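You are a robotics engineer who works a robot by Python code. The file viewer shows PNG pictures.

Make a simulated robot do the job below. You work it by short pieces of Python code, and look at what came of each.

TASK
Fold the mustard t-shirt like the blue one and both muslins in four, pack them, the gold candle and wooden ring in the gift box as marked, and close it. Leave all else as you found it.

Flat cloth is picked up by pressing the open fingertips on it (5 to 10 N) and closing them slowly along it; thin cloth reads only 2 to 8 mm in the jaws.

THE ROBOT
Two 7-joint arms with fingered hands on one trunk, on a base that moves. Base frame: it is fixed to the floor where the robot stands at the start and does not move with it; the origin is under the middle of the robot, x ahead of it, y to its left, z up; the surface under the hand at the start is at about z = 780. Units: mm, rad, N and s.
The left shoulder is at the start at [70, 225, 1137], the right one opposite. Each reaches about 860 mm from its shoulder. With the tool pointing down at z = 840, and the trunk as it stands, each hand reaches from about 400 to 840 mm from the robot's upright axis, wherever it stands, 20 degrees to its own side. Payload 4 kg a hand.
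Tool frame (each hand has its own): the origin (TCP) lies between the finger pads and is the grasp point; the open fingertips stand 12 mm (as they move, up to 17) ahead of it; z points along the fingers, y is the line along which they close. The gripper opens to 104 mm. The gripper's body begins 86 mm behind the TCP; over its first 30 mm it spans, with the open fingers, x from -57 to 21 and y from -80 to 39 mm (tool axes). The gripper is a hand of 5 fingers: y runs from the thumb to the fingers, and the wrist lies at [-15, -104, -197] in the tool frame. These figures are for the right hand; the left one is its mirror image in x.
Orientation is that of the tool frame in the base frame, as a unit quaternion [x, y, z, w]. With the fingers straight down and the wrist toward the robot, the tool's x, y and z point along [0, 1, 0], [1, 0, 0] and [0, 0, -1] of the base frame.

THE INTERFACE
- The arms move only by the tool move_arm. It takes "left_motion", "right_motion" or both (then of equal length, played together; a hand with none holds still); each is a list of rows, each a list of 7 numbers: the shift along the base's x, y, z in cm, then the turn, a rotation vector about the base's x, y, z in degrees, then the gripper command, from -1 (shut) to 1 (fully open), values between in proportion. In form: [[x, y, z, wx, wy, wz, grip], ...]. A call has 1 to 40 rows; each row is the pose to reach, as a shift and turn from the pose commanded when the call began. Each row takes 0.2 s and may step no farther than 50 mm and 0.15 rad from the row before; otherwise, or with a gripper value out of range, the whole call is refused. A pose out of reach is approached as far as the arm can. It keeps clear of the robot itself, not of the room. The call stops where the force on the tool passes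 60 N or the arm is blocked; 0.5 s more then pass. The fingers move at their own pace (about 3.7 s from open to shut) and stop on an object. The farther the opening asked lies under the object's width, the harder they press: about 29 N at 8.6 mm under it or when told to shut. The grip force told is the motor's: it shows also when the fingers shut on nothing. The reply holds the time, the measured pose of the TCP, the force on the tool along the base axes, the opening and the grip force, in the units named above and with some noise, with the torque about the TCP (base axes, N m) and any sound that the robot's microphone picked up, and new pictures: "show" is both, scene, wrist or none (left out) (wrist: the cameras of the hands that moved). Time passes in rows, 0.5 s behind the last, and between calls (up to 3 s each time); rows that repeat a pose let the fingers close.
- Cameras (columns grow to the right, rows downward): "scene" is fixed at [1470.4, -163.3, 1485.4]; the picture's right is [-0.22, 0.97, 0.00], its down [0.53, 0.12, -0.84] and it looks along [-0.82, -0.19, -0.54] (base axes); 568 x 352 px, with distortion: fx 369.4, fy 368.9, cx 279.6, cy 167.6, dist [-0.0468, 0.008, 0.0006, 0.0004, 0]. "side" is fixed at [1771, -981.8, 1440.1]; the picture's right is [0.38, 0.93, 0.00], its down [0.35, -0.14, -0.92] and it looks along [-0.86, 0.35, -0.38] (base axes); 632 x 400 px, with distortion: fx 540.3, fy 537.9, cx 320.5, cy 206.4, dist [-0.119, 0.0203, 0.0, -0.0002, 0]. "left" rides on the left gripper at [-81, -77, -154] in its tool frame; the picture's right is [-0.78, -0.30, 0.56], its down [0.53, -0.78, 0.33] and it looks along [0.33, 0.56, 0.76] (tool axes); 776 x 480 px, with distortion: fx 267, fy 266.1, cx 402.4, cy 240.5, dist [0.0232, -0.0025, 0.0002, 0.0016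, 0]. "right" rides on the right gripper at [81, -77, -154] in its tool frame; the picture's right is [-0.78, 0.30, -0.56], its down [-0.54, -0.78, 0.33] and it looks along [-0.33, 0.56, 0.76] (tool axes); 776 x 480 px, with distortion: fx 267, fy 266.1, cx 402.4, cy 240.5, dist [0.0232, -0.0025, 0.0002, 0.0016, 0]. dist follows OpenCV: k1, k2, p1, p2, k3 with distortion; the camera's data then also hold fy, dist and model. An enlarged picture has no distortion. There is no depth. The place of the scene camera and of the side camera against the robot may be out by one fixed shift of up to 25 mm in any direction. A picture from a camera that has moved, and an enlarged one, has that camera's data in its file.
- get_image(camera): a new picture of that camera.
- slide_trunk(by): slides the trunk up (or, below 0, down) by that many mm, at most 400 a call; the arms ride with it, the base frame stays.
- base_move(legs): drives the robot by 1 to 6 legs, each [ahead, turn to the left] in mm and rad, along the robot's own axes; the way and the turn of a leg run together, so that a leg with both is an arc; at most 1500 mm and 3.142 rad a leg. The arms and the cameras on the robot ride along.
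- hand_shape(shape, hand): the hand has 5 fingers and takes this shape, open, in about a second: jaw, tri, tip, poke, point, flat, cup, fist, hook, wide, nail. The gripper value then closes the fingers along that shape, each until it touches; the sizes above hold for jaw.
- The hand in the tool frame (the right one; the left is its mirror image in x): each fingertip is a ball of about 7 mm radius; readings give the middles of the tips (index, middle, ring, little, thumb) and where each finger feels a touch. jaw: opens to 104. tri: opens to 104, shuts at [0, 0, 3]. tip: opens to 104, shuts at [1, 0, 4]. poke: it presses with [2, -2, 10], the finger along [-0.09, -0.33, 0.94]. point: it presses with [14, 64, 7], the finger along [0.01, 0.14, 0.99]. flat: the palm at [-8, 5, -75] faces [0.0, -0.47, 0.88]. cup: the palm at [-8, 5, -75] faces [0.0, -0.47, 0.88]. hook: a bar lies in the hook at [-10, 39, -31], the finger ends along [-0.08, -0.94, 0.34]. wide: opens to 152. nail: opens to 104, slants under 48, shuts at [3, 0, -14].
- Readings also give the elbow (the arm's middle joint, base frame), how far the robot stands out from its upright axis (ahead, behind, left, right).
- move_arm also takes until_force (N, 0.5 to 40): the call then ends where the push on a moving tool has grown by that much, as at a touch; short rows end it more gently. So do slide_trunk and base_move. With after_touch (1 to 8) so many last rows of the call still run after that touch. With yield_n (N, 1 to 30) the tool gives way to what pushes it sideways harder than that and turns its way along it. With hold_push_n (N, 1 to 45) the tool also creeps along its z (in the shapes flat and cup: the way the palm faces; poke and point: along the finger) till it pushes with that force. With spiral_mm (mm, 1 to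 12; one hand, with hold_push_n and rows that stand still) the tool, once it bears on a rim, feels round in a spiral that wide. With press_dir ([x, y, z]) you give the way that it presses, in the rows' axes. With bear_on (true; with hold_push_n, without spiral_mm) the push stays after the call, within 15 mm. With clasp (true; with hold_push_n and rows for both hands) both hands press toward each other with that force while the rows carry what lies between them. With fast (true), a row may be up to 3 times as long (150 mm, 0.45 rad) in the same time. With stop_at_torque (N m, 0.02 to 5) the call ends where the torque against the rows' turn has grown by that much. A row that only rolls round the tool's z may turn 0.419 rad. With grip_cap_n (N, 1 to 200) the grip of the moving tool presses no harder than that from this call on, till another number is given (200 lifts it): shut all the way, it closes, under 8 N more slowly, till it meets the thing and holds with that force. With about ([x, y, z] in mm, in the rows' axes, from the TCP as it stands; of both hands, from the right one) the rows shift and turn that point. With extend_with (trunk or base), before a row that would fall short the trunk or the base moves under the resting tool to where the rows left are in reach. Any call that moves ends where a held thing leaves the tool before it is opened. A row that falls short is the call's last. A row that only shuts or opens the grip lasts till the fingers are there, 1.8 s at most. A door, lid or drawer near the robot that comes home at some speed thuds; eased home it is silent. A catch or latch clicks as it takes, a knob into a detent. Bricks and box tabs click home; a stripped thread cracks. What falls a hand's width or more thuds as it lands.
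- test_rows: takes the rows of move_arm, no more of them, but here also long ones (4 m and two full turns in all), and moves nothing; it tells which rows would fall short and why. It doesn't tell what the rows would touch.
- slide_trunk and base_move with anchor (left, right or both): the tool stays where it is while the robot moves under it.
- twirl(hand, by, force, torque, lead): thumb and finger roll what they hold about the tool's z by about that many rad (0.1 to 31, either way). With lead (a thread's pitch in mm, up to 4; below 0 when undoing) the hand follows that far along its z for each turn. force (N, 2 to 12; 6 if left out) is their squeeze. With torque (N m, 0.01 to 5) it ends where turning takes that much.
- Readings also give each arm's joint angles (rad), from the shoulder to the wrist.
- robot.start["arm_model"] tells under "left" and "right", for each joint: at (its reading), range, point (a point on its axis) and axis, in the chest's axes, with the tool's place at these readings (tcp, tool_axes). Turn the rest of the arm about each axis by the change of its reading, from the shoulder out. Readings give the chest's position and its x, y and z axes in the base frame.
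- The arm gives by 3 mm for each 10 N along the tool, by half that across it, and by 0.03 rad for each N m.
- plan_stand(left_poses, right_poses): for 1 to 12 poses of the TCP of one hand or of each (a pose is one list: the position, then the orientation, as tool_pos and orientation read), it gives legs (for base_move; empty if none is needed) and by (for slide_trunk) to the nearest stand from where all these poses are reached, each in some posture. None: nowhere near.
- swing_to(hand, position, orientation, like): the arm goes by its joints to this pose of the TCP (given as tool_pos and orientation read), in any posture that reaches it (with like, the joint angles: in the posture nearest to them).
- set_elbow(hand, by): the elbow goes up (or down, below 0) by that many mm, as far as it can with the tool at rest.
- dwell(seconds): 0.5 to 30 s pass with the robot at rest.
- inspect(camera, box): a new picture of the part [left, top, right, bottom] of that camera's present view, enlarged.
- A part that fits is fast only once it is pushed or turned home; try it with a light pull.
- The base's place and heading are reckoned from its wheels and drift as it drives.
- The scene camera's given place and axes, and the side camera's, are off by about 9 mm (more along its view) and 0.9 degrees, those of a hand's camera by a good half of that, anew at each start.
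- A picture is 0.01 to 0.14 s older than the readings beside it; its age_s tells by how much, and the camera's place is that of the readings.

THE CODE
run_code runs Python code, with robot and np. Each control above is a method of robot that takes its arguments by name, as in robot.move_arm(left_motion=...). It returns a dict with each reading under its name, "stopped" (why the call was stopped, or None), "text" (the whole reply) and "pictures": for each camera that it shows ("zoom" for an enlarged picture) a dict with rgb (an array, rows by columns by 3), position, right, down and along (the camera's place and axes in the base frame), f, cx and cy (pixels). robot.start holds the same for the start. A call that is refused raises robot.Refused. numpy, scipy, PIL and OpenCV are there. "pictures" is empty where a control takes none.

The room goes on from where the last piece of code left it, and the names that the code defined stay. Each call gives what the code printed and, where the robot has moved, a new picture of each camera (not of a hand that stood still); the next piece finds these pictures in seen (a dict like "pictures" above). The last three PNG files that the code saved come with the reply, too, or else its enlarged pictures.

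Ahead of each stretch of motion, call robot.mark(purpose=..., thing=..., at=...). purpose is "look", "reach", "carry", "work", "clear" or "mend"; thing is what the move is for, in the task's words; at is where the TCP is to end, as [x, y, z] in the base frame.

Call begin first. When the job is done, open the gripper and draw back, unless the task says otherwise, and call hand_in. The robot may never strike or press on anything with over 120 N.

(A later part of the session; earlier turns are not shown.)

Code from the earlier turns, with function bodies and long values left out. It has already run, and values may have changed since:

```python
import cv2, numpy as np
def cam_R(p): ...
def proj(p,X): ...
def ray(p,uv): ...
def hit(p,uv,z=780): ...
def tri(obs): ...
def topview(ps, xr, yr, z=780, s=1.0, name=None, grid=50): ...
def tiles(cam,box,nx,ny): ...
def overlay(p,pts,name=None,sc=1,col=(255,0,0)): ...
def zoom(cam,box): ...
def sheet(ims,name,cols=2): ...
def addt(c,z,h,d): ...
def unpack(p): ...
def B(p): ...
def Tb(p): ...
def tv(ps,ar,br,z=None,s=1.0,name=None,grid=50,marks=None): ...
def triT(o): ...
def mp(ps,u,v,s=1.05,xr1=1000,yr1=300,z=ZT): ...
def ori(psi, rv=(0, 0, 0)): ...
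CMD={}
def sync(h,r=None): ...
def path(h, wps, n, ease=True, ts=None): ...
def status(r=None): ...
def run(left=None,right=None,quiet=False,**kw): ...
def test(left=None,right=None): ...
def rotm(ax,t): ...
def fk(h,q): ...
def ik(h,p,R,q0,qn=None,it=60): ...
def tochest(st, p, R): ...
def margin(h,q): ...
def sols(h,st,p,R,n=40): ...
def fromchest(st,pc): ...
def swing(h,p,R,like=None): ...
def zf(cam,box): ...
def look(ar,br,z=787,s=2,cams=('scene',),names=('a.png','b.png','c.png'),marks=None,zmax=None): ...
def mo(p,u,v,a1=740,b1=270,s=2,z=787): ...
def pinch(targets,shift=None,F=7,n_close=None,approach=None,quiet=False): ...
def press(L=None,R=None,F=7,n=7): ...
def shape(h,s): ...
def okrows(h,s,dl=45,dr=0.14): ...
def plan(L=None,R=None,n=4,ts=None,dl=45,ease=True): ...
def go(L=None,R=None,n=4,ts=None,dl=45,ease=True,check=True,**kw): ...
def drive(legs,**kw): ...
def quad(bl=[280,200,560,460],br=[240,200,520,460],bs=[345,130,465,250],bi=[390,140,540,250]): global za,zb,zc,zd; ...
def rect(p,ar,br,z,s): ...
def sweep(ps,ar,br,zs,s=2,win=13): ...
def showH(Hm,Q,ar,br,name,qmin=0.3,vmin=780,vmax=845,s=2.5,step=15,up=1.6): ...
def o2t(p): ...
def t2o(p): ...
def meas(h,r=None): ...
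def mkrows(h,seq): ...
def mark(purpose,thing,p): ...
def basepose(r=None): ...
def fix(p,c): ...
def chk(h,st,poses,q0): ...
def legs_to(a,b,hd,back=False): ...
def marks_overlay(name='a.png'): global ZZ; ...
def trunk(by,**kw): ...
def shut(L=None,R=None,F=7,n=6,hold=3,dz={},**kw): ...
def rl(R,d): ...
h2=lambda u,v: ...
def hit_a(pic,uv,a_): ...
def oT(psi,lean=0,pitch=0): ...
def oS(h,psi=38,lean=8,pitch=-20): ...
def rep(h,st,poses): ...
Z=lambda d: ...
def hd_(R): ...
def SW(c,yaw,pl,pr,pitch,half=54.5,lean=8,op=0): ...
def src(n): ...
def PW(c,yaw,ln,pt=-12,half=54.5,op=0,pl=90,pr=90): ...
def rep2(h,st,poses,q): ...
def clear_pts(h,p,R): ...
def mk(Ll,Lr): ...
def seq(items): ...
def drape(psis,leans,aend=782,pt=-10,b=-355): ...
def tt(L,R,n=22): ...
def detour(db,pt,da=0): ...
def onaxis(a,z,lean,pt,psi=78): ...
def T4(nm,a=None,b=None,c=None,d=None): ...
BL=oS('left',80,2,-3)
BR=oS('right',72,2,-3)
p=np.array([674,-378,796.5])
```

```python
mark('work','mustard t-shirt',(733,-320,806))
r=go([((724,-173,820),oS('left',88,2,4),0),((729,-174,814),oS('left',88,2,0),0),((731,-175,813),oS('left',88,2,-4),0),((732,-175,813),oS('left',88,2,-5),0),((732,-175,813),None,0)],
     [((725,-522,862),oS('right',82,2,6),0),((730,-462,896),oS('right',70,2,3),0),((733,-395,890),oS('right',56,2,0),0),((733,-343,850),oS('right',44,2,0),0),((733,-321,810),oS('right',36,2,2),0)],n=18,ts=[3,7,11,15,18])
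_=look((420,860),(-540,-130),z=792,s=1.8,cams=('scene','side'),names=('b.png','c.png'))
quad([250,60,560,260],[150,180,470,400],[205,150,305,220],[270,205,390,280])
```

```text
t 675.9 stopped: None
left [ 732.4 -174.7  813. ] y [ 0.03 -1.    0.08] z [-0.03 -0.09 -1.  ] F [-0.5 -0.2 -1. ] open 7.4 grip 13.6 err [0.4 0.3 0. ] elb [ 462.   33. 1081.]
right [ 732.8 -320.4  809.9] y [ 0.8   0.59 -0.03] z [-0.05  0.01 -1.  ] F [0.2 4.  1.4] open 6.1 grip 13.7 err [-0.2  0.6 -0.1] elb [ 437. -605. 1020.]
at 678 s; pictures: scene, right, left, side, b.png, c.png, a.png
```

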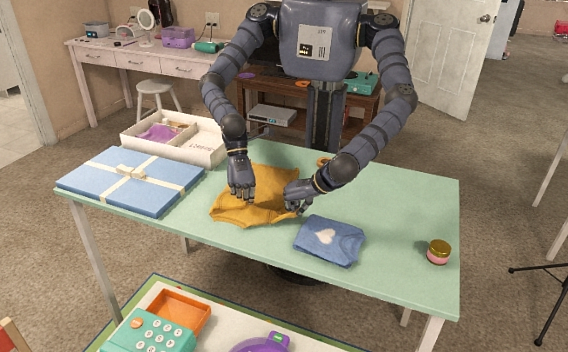

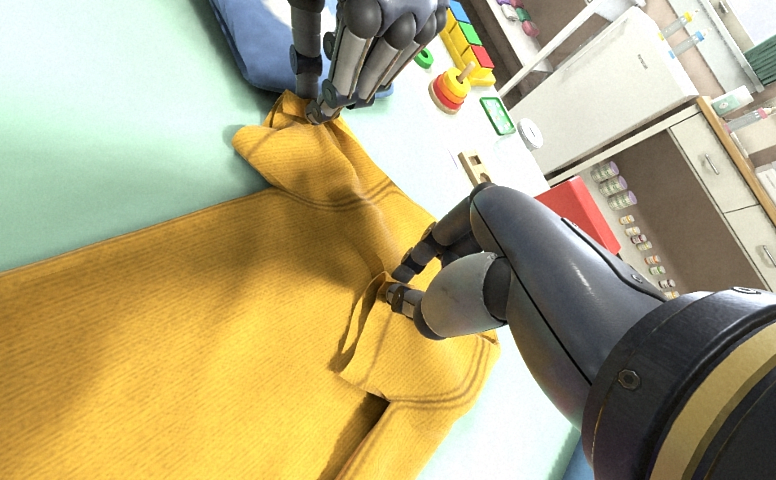

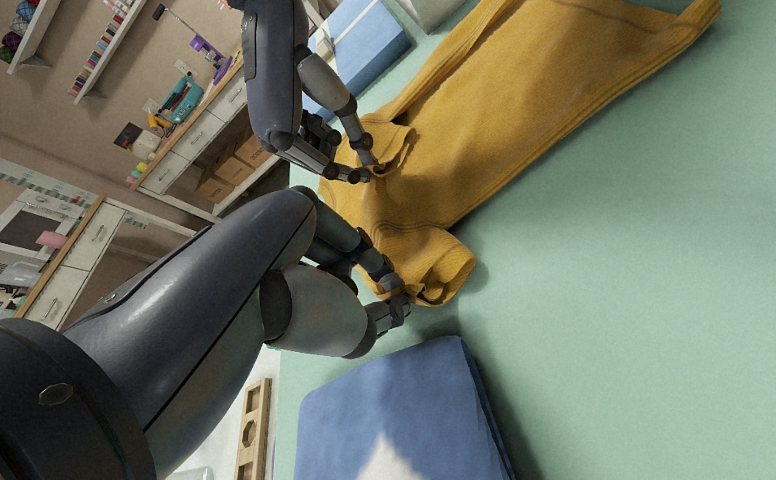

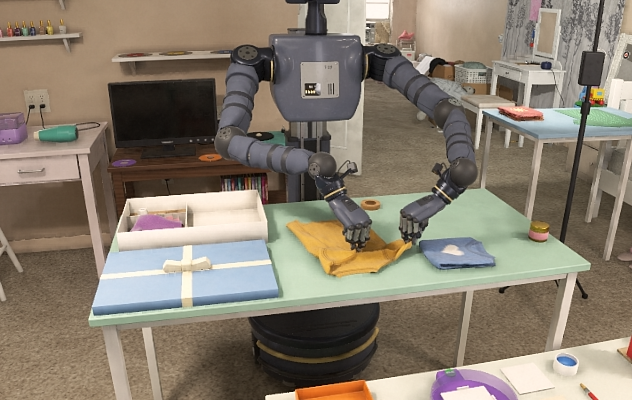

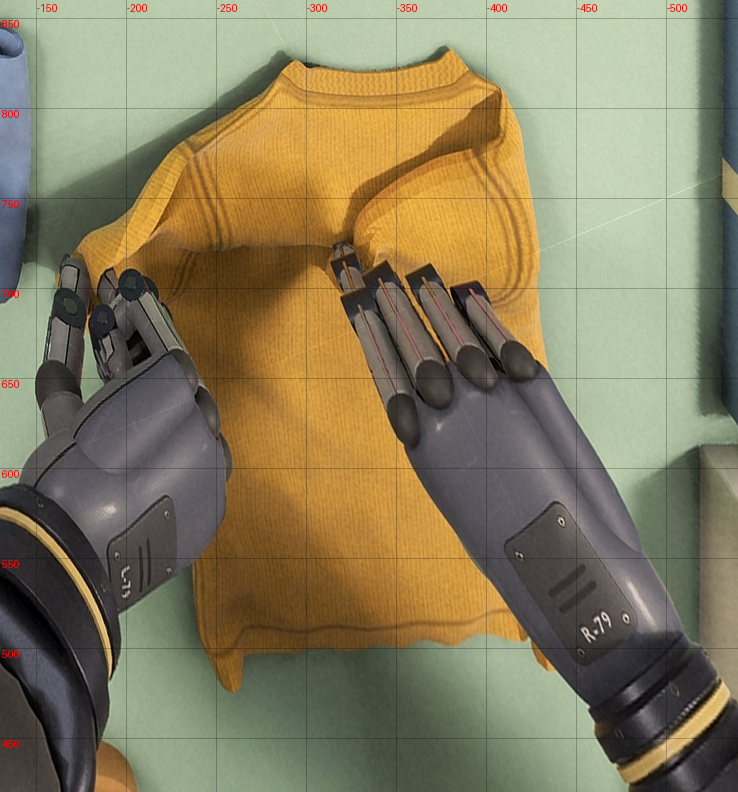

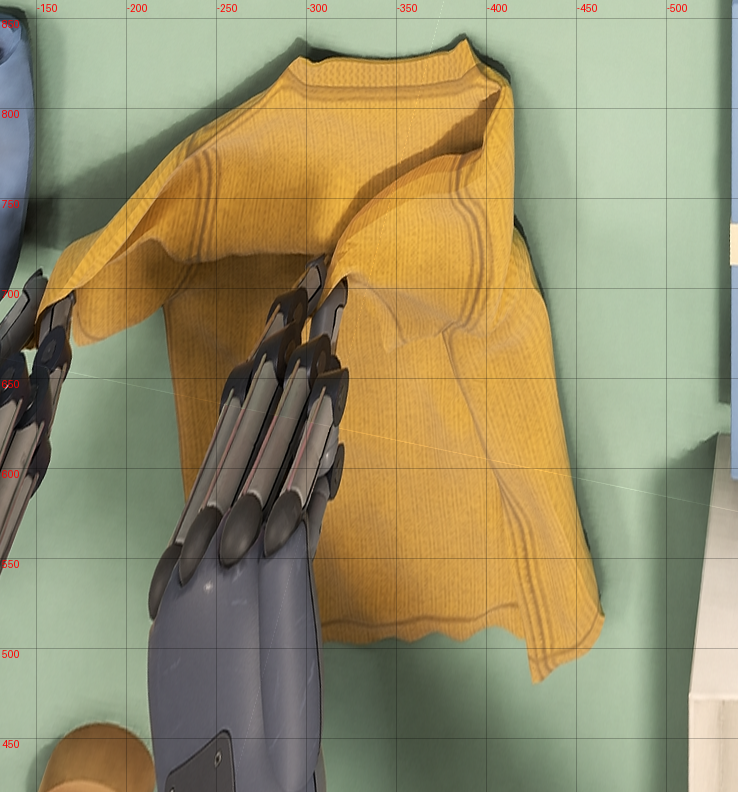

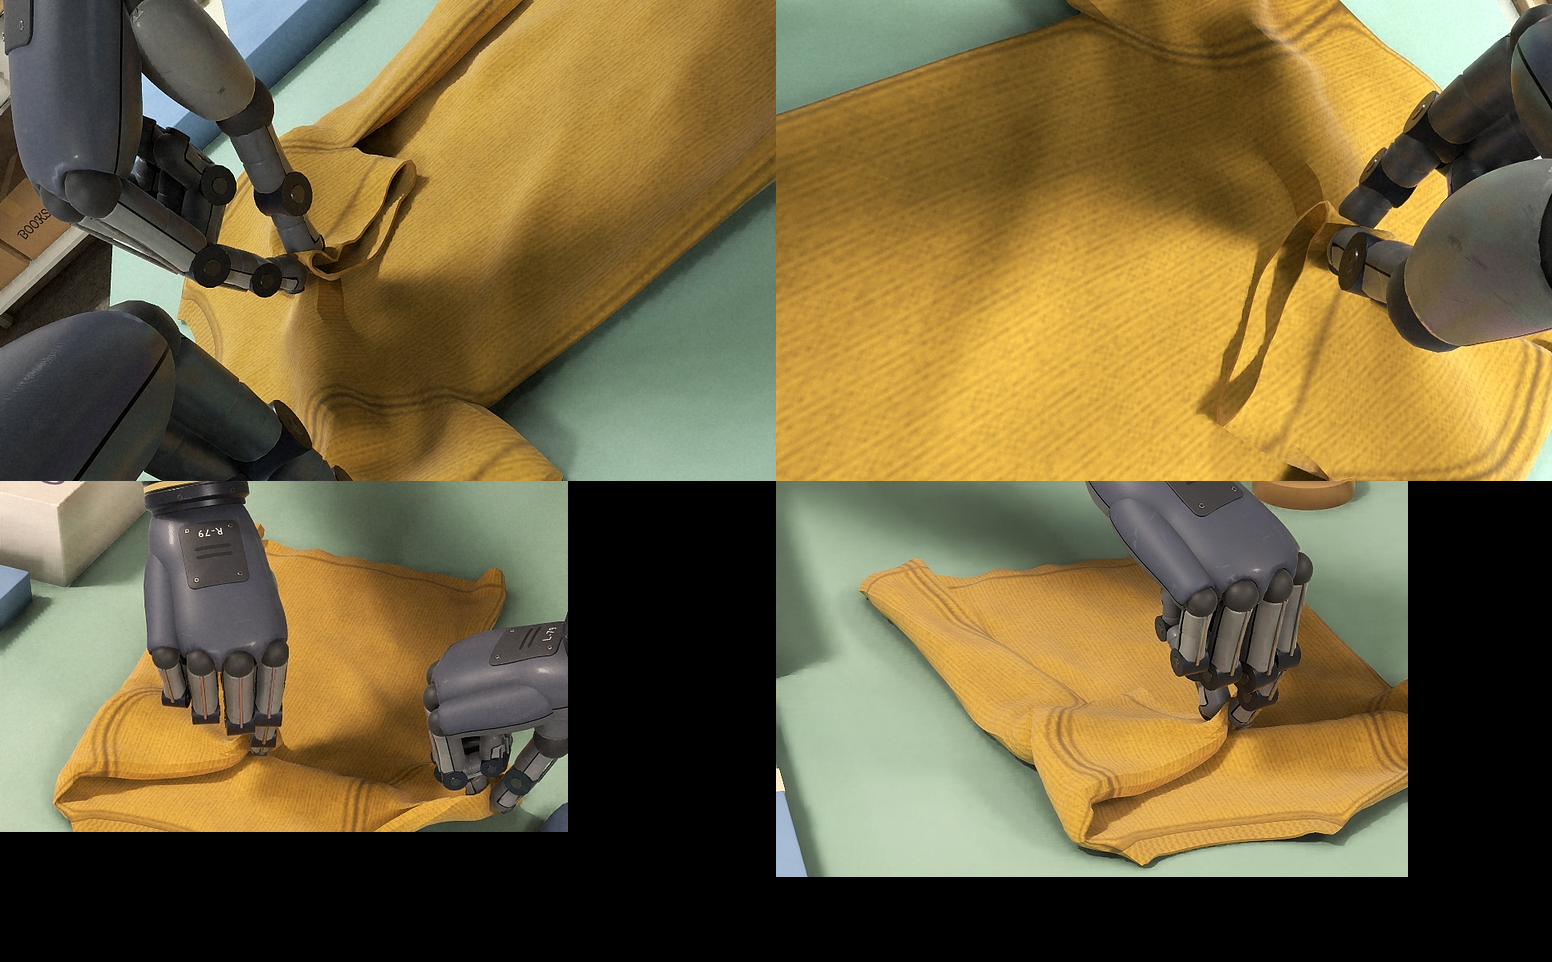

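```python
RR=CMD['right'][1];RL=CMD['left'][1]
aR=[((737,-317,806),RR,12),((742,-314,808),RR,24),((741,-318,835),RR,28),((700,-400,885),oS('right',52,2,-2),34),((600,-465,895),oS('right',75,0,-4),40),((530,-470,885),oS('right',86,0,-4),42),((515,-468,880),oS('right',88,0,-4),42),((512,-468,879),oS('right',88,0,-4),42)]
aL=[((732,-175,813),RL,0),((732,-175,815),RL,0),((733,-180,835),oS('left',86,2,-3),0),((734,-205,872),oS('left',80,2,-1),0),((735,-262,899),oS('left',68,2,0),0),((735,-328,888),oS('left',55,2,0),0),((735,-376,851),oS('left',44,0,0),0),((734,-396,816),oS('left',36,-2,2),0)]
mark('work','mustard t-shirt',(734,-396,816))
r=go(aL,aR,n=24,ts=[2,4.5,7,11,14.5,18,21,24],ease=False)
_=look((420,860),(-540,-130),z=792,s=1.8,cams=('scene','side'),names=('b.png','c.png'))
quad([300,160,620,400],[200,20,620,330],[205,150,305,220],[270,205,390,280])
```

```text
t 683.1 stopped: None
left [ 734.6 -395.9  816.1] y [ 0.81 -0.59 -0.04] z [-0.01  0.05 -1.  ] F [-0.4  0.5  0.6] open 7.4 grip 14.1 err [0.6 0.1 0.1] elb [ 496.  -91. 1123.]
right [ 511.9 -468.3  878.7] y [0.03 1.   0.07] z [ 0.    0.07 -1.  ] F [0.6 2.1 0.4] open 41.8 grip 0.0 err [-0.1 -0.3 -0.3] elb [ 301. -803. 1066.]
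at 685 s; pictures: scene, right, left, side, b.png, c.png, a.png
```

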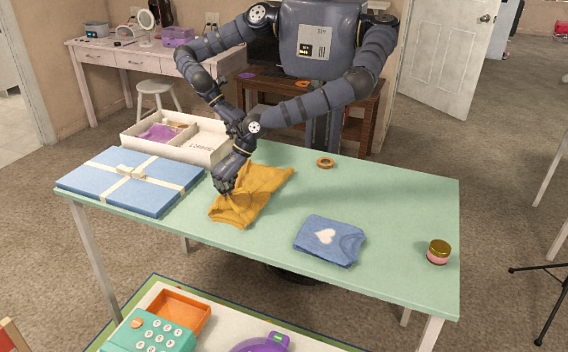

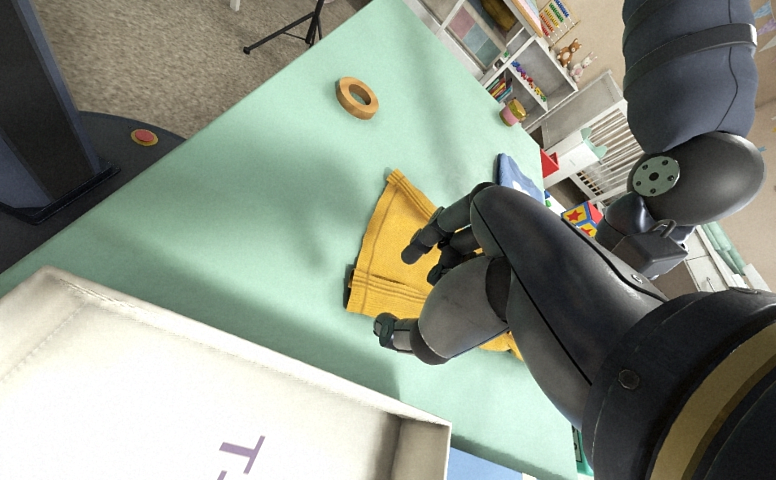

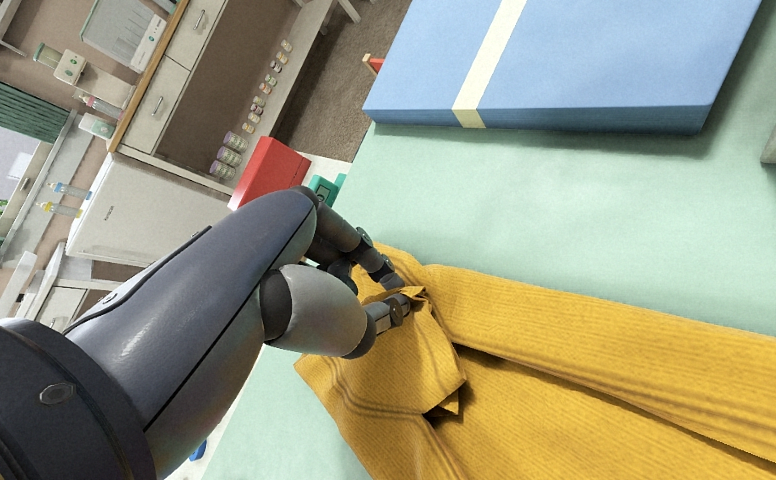

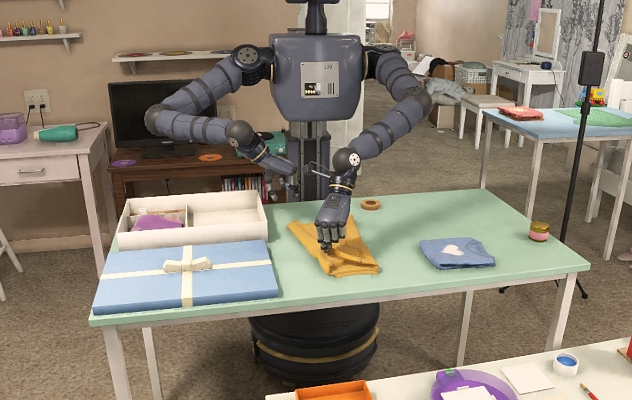

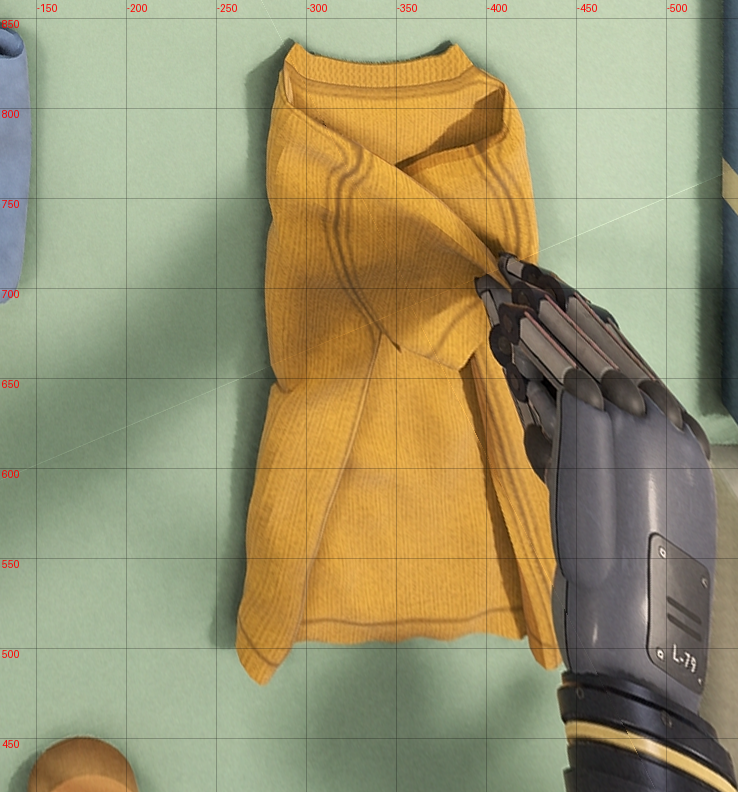

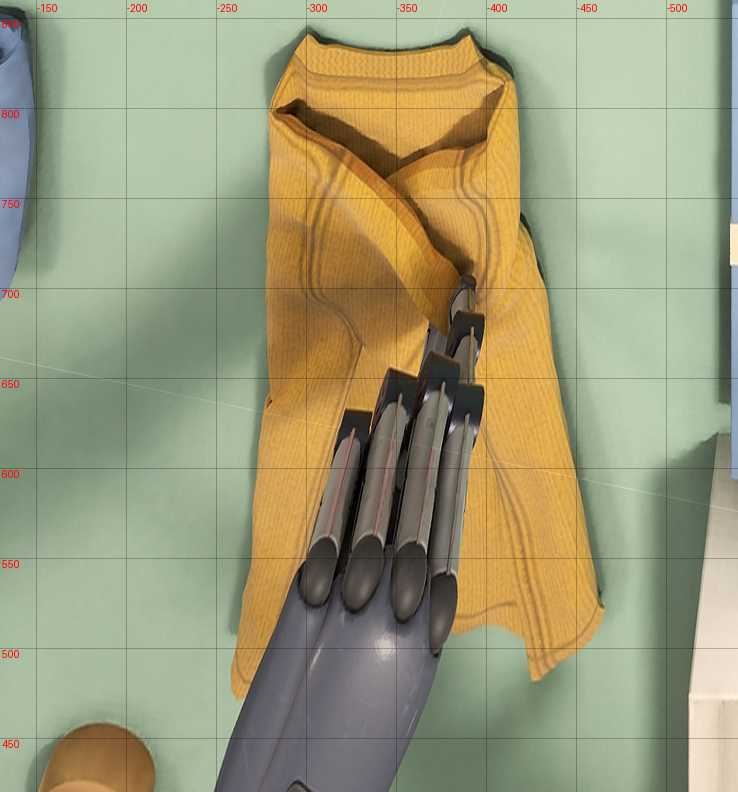

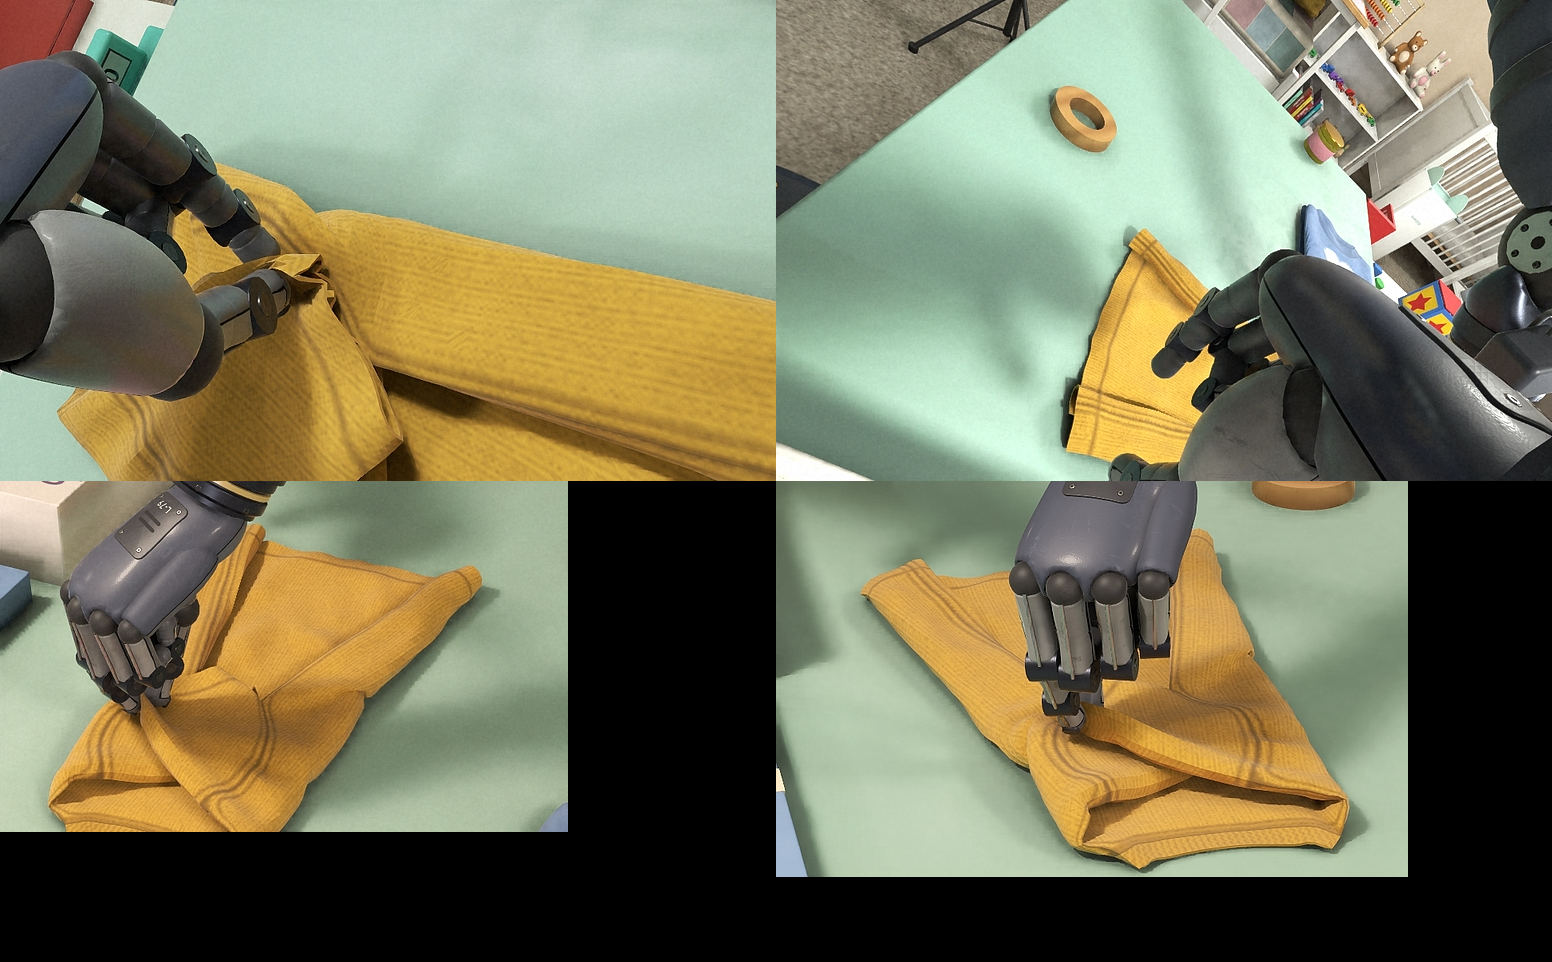

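```python
RL=CMD['left'][1]
aL=[((738,-395,811),RL,12),((743,-396,812),RL,24),((742,-392,840),RL,28),((690,-345,885),oS('left',52,0,-2),34),((590,-285,892),oS('left',75,0,-4),40),((520,-268,872),oS('left',88,0,-4),42)]
mark('reach','mustard t-shirt',(520,-268,872))
r=go(aL,None,n=19,ts=[2,4.5,7,11,15,19],ease=False)
_=look((440,860),(-520,-200),z=795,s=2.2,cams=('scene','side'),names=('b.png','c.png'))
quad([330,130,570,380],[290,140,470,340],[215,145,305,205],[275,200,375,265])
```

```text
t 689.2 stopped: None
left [ 519.8 -267.6  871.9] y [ 0.04 -1.    0.07] z [ 0.01 -0.07 -1.  ] F [ 0.3  1.1 -0.5] open 41.8 grip 0.0 err [-0.2  0.4 -0.1] elb [ 428.  128. 1158.]
right [ 511.7 -467.9  878.9] y [0.03 1.   0.07] z [ 0.    0.07 -1.  ] F [1.1 1.3 3.3] open 41.8 grip 0.0 err [-0.3  0.1 -0.1] elb [ 301. -803. 1065.]
at 689 s; pictures: scene, left, side, b.png, c.png, a.png
```

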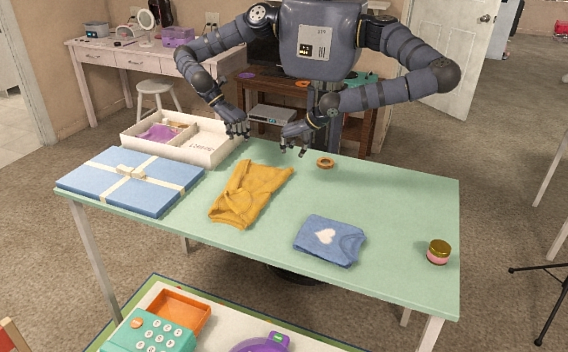

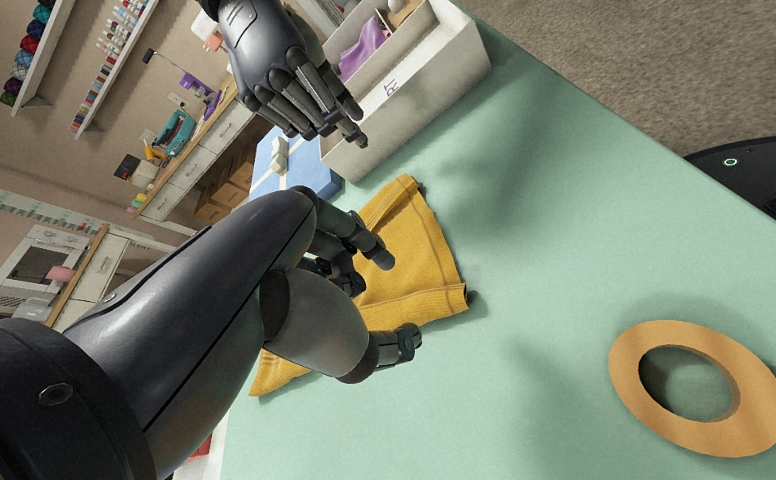

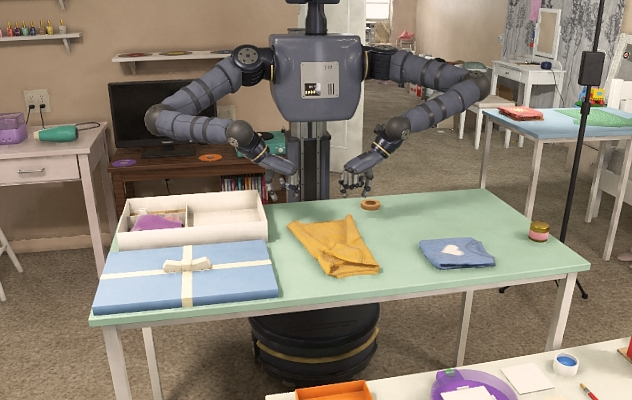

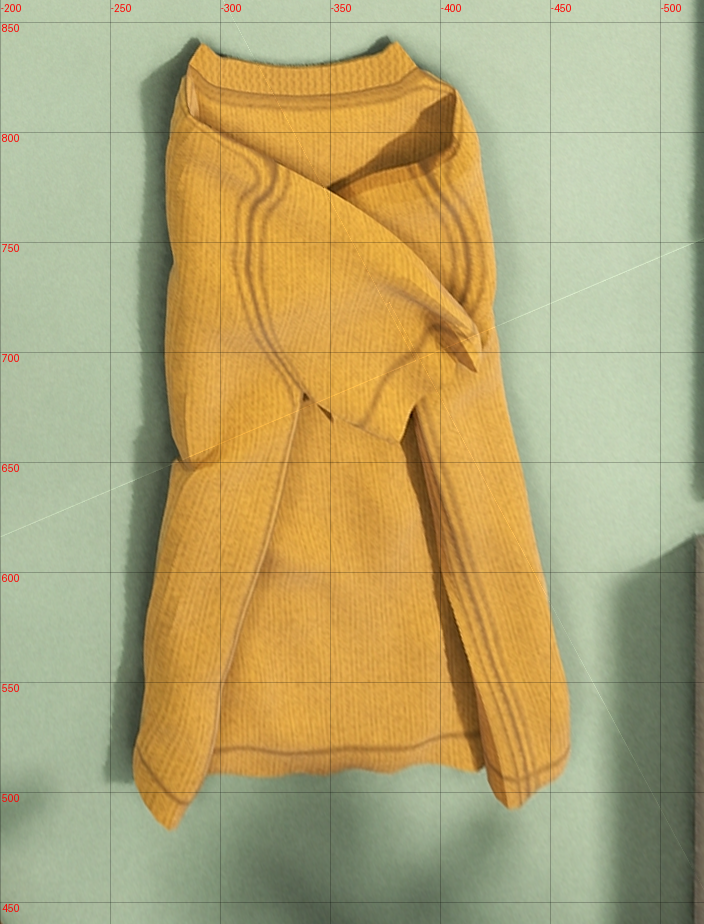

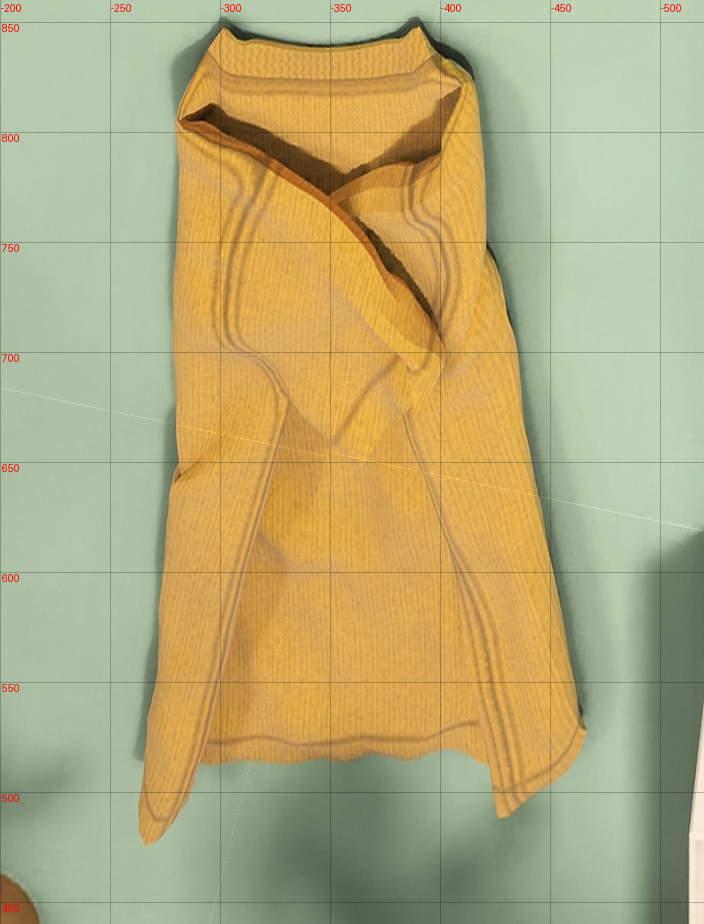

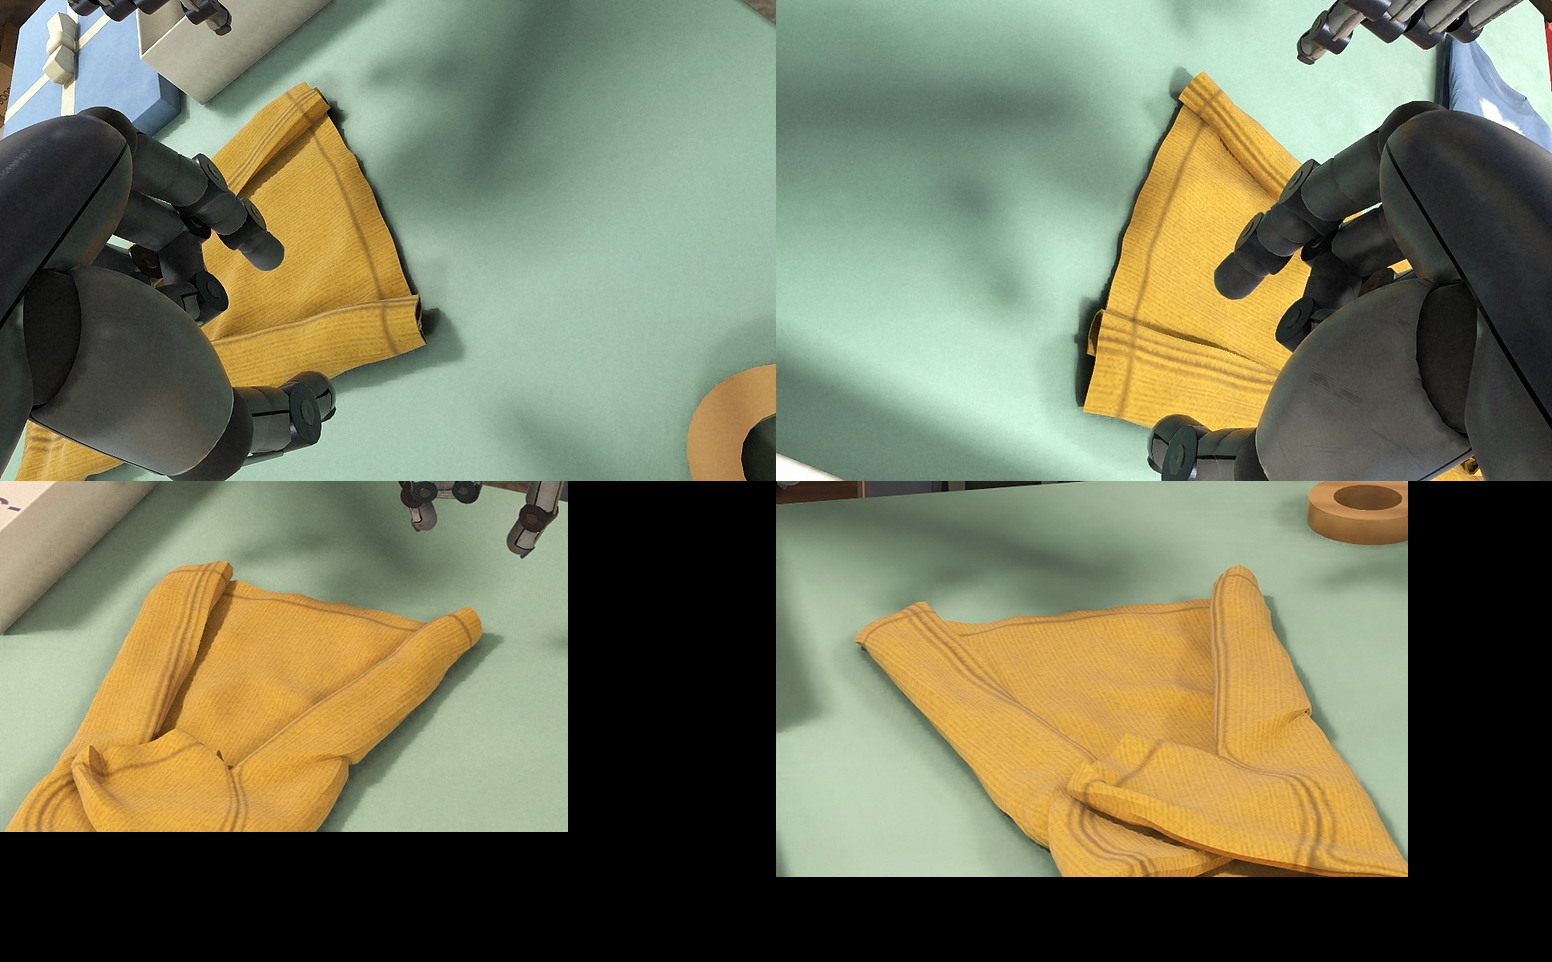

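```python
T4('L seam x stitch',a=(387,301),b=(1200,108),c=(450,618),d=(1218,585))
T4('L seam hem end',a=(418,298),b=(1185,93))
T4('L top hem end',b=(1200,73),c=(470,607),d=(1238,566))
T4('R seam x stitch',a=(300,97),b=(1132,340),c=(210,574),d=(912,613))
T4('R outer hem',b=(1085,408),d=(857,640))
T4('L armpit',c=(232,769),d=(1217,752))
```

```text
L seam x stitch (array([ 506. , -286.3,  797. ]), [array([5.5, 3.5]), array([  3.9, -10.2]), array([-9.5,  2.4]), array([-2.5,  2.8])])
L seam hem end (array([ 496. , -286. ,  791.1]), [array([-1.6,  0.6]), array([-1.3, -0.6])])
L top hem end (array([ 496.2, -273.3,  802.2]), [array([ 1.1, -5.8]), array([-2.5,  2.2]), array([-1.7,  2. ])])
R seam x stitch (array([ 513.7, -436.4,  800. ]), [array([0.4, 5.5]), array([-3.6, -5.5]), array([-6.2, -4.7]), array([0.7, 1.1])])
R outer hem (array([ 512.6, -465. ,  787.7]), [array([ 2.6, -5.1]), array([-4.3,  1.8])])
L armpit (array([ 687. , -333.6,  800.5]), [array([-0.1, -0.6]), array([0.3, 0.6])])
at 689 s; pictures: none, as the robot has not moved
```

```python
BL=oS('left',90,2,0);BR=oS('right',90,2,0)
mark('reach','mustard t-shirt',(516,-277,797))
r=go([((517,-275,835),BL,42),((516,-277,797.5),BL,42)],[((522,-449,838),BR,54),((524,-445,797.5),BR,54)],n=8)
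quad([330,200,510,360],[290,200,470,360],[215,145,305,205],[275,200,375,265])
```

```text
t 691.4 stopped: None
left [ 515.8 -276.3  797.3] y [ 0. -1. -0.] z [-0.03  0.   -1.  ] F [ 0.1  0.2 -0.8] open 41.8 grip 0.0 err [-0.2  0.7 -0.2] elb [ 444.   94. 1123.]
right [ 524.1 -444.6  797.2] y [-0.01  1.    0.  ] z [-0.03  0.   -1.  ] F [-0.8  2.   0.5] open 52.6 grip 0.1 err [ 0.1  0.4 -0.3] elb [ 325. -765. 1025.]
at 691 s; pictures: scene, right, left, side, a.png
```

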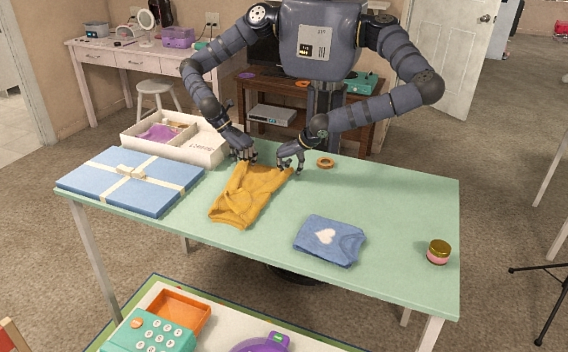

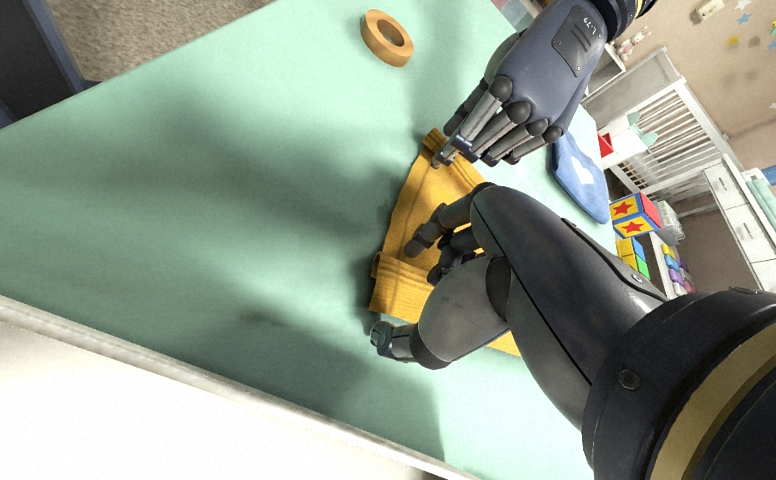

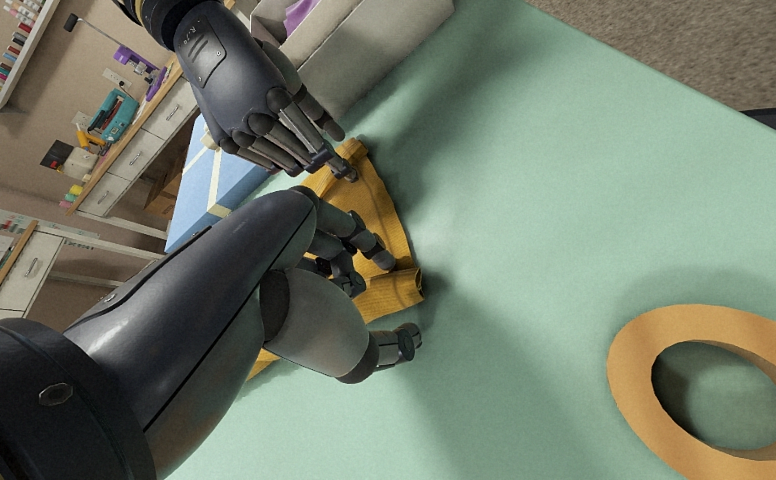

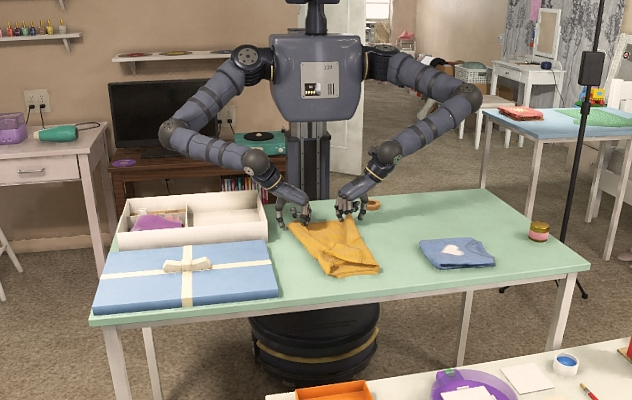

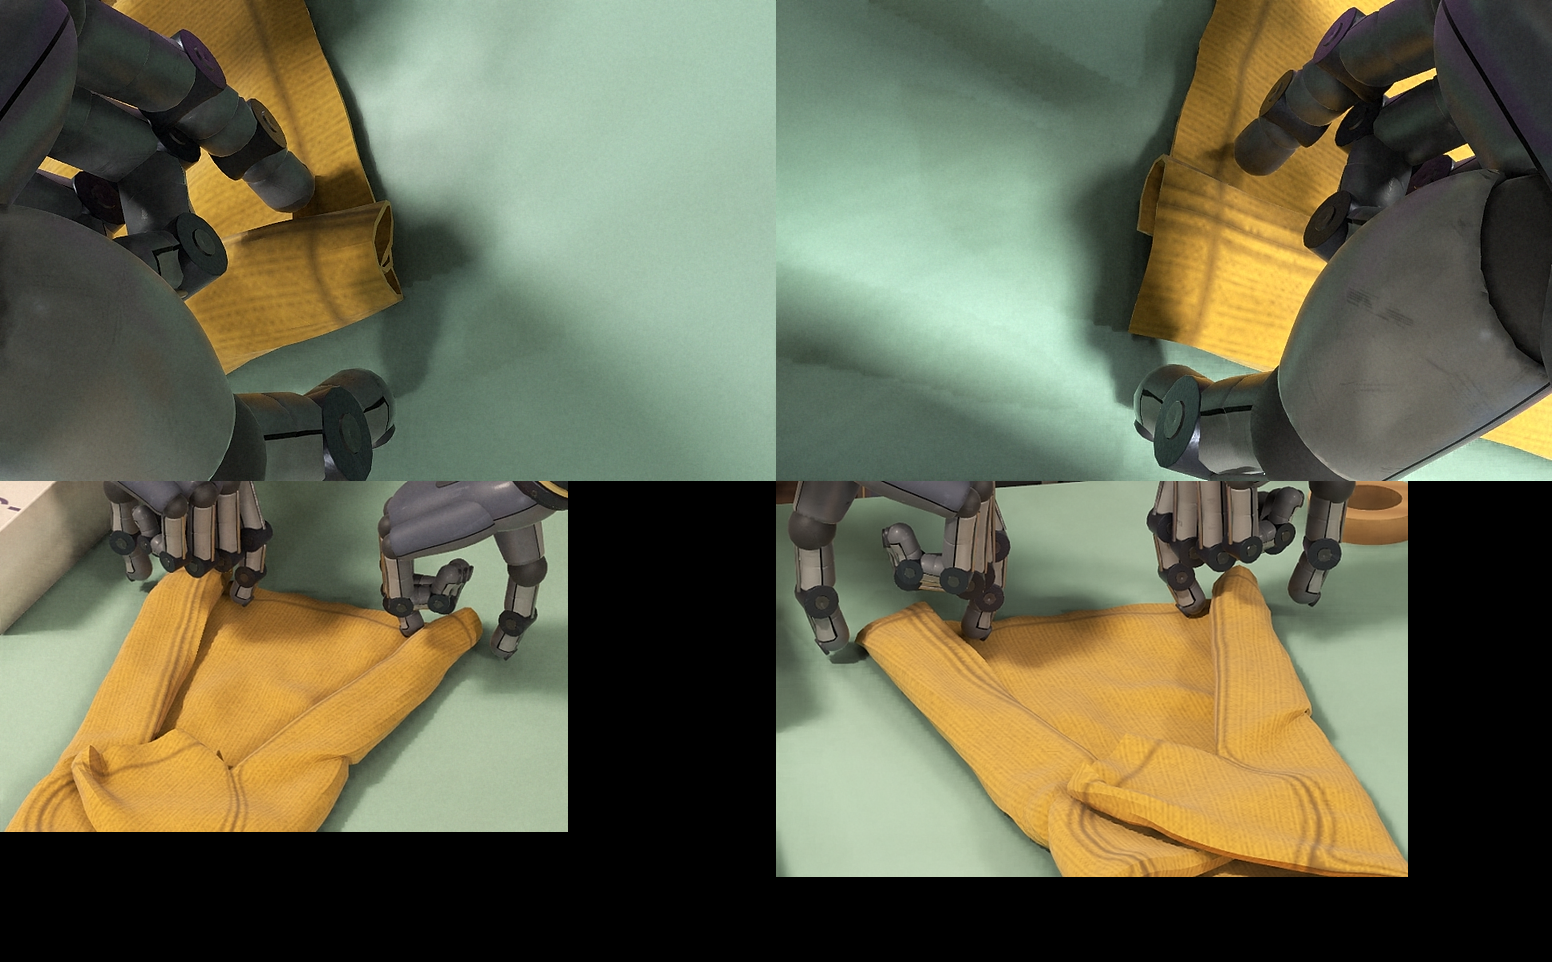

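```python
mark('work','mustard t-shirt',(516,-278,818))
aL=[((516,-273,797.5),BL,22),((516,-273,801),BL,6),((516,-273,802),BL,0),((516,-273,802),BL,0),((516,-280,817),oS('left',90,2,-6),0)]
aR=[((524,-448,797.5),BR,28),((524,-447,800),BR,8),((524,-446,801),BR,0),((524,-446,801),BR,0),((524,-443,817),oS('right',90,2,-6),0)]
r=go(aL,aR,n=15,ts=[4.5,8.5,10.5,12,15],ease=False,grip_cap_n=14)
quad([330,200,510,360],[290,200,470,360],[215,145,305,205],[275,200,375,265])
```

```text
t 696.4 stopped: None
left [ 515.9 -278.8  817.2] y [ 0.  -1.   0.1] z [-0.03 -0.1  -0.99] F [-0.3  0.5 -0.7] open 7.0 grip 14.0 err [-0.1  1.2  0.2] elb [ 431.  112. 1119.]
right [ 524.1 -442.5  817.4] y [-0.01  0.99  0.1 ] z [-0.03  0.1  -0.99] F [-0.2  3.5  1.8] open 10.6 grip 13.9 err [0.1 0.5 0.4] elb [ 315. -773. 1028.]
at 697 s; pictures: scene, right, left, side, a.png
```

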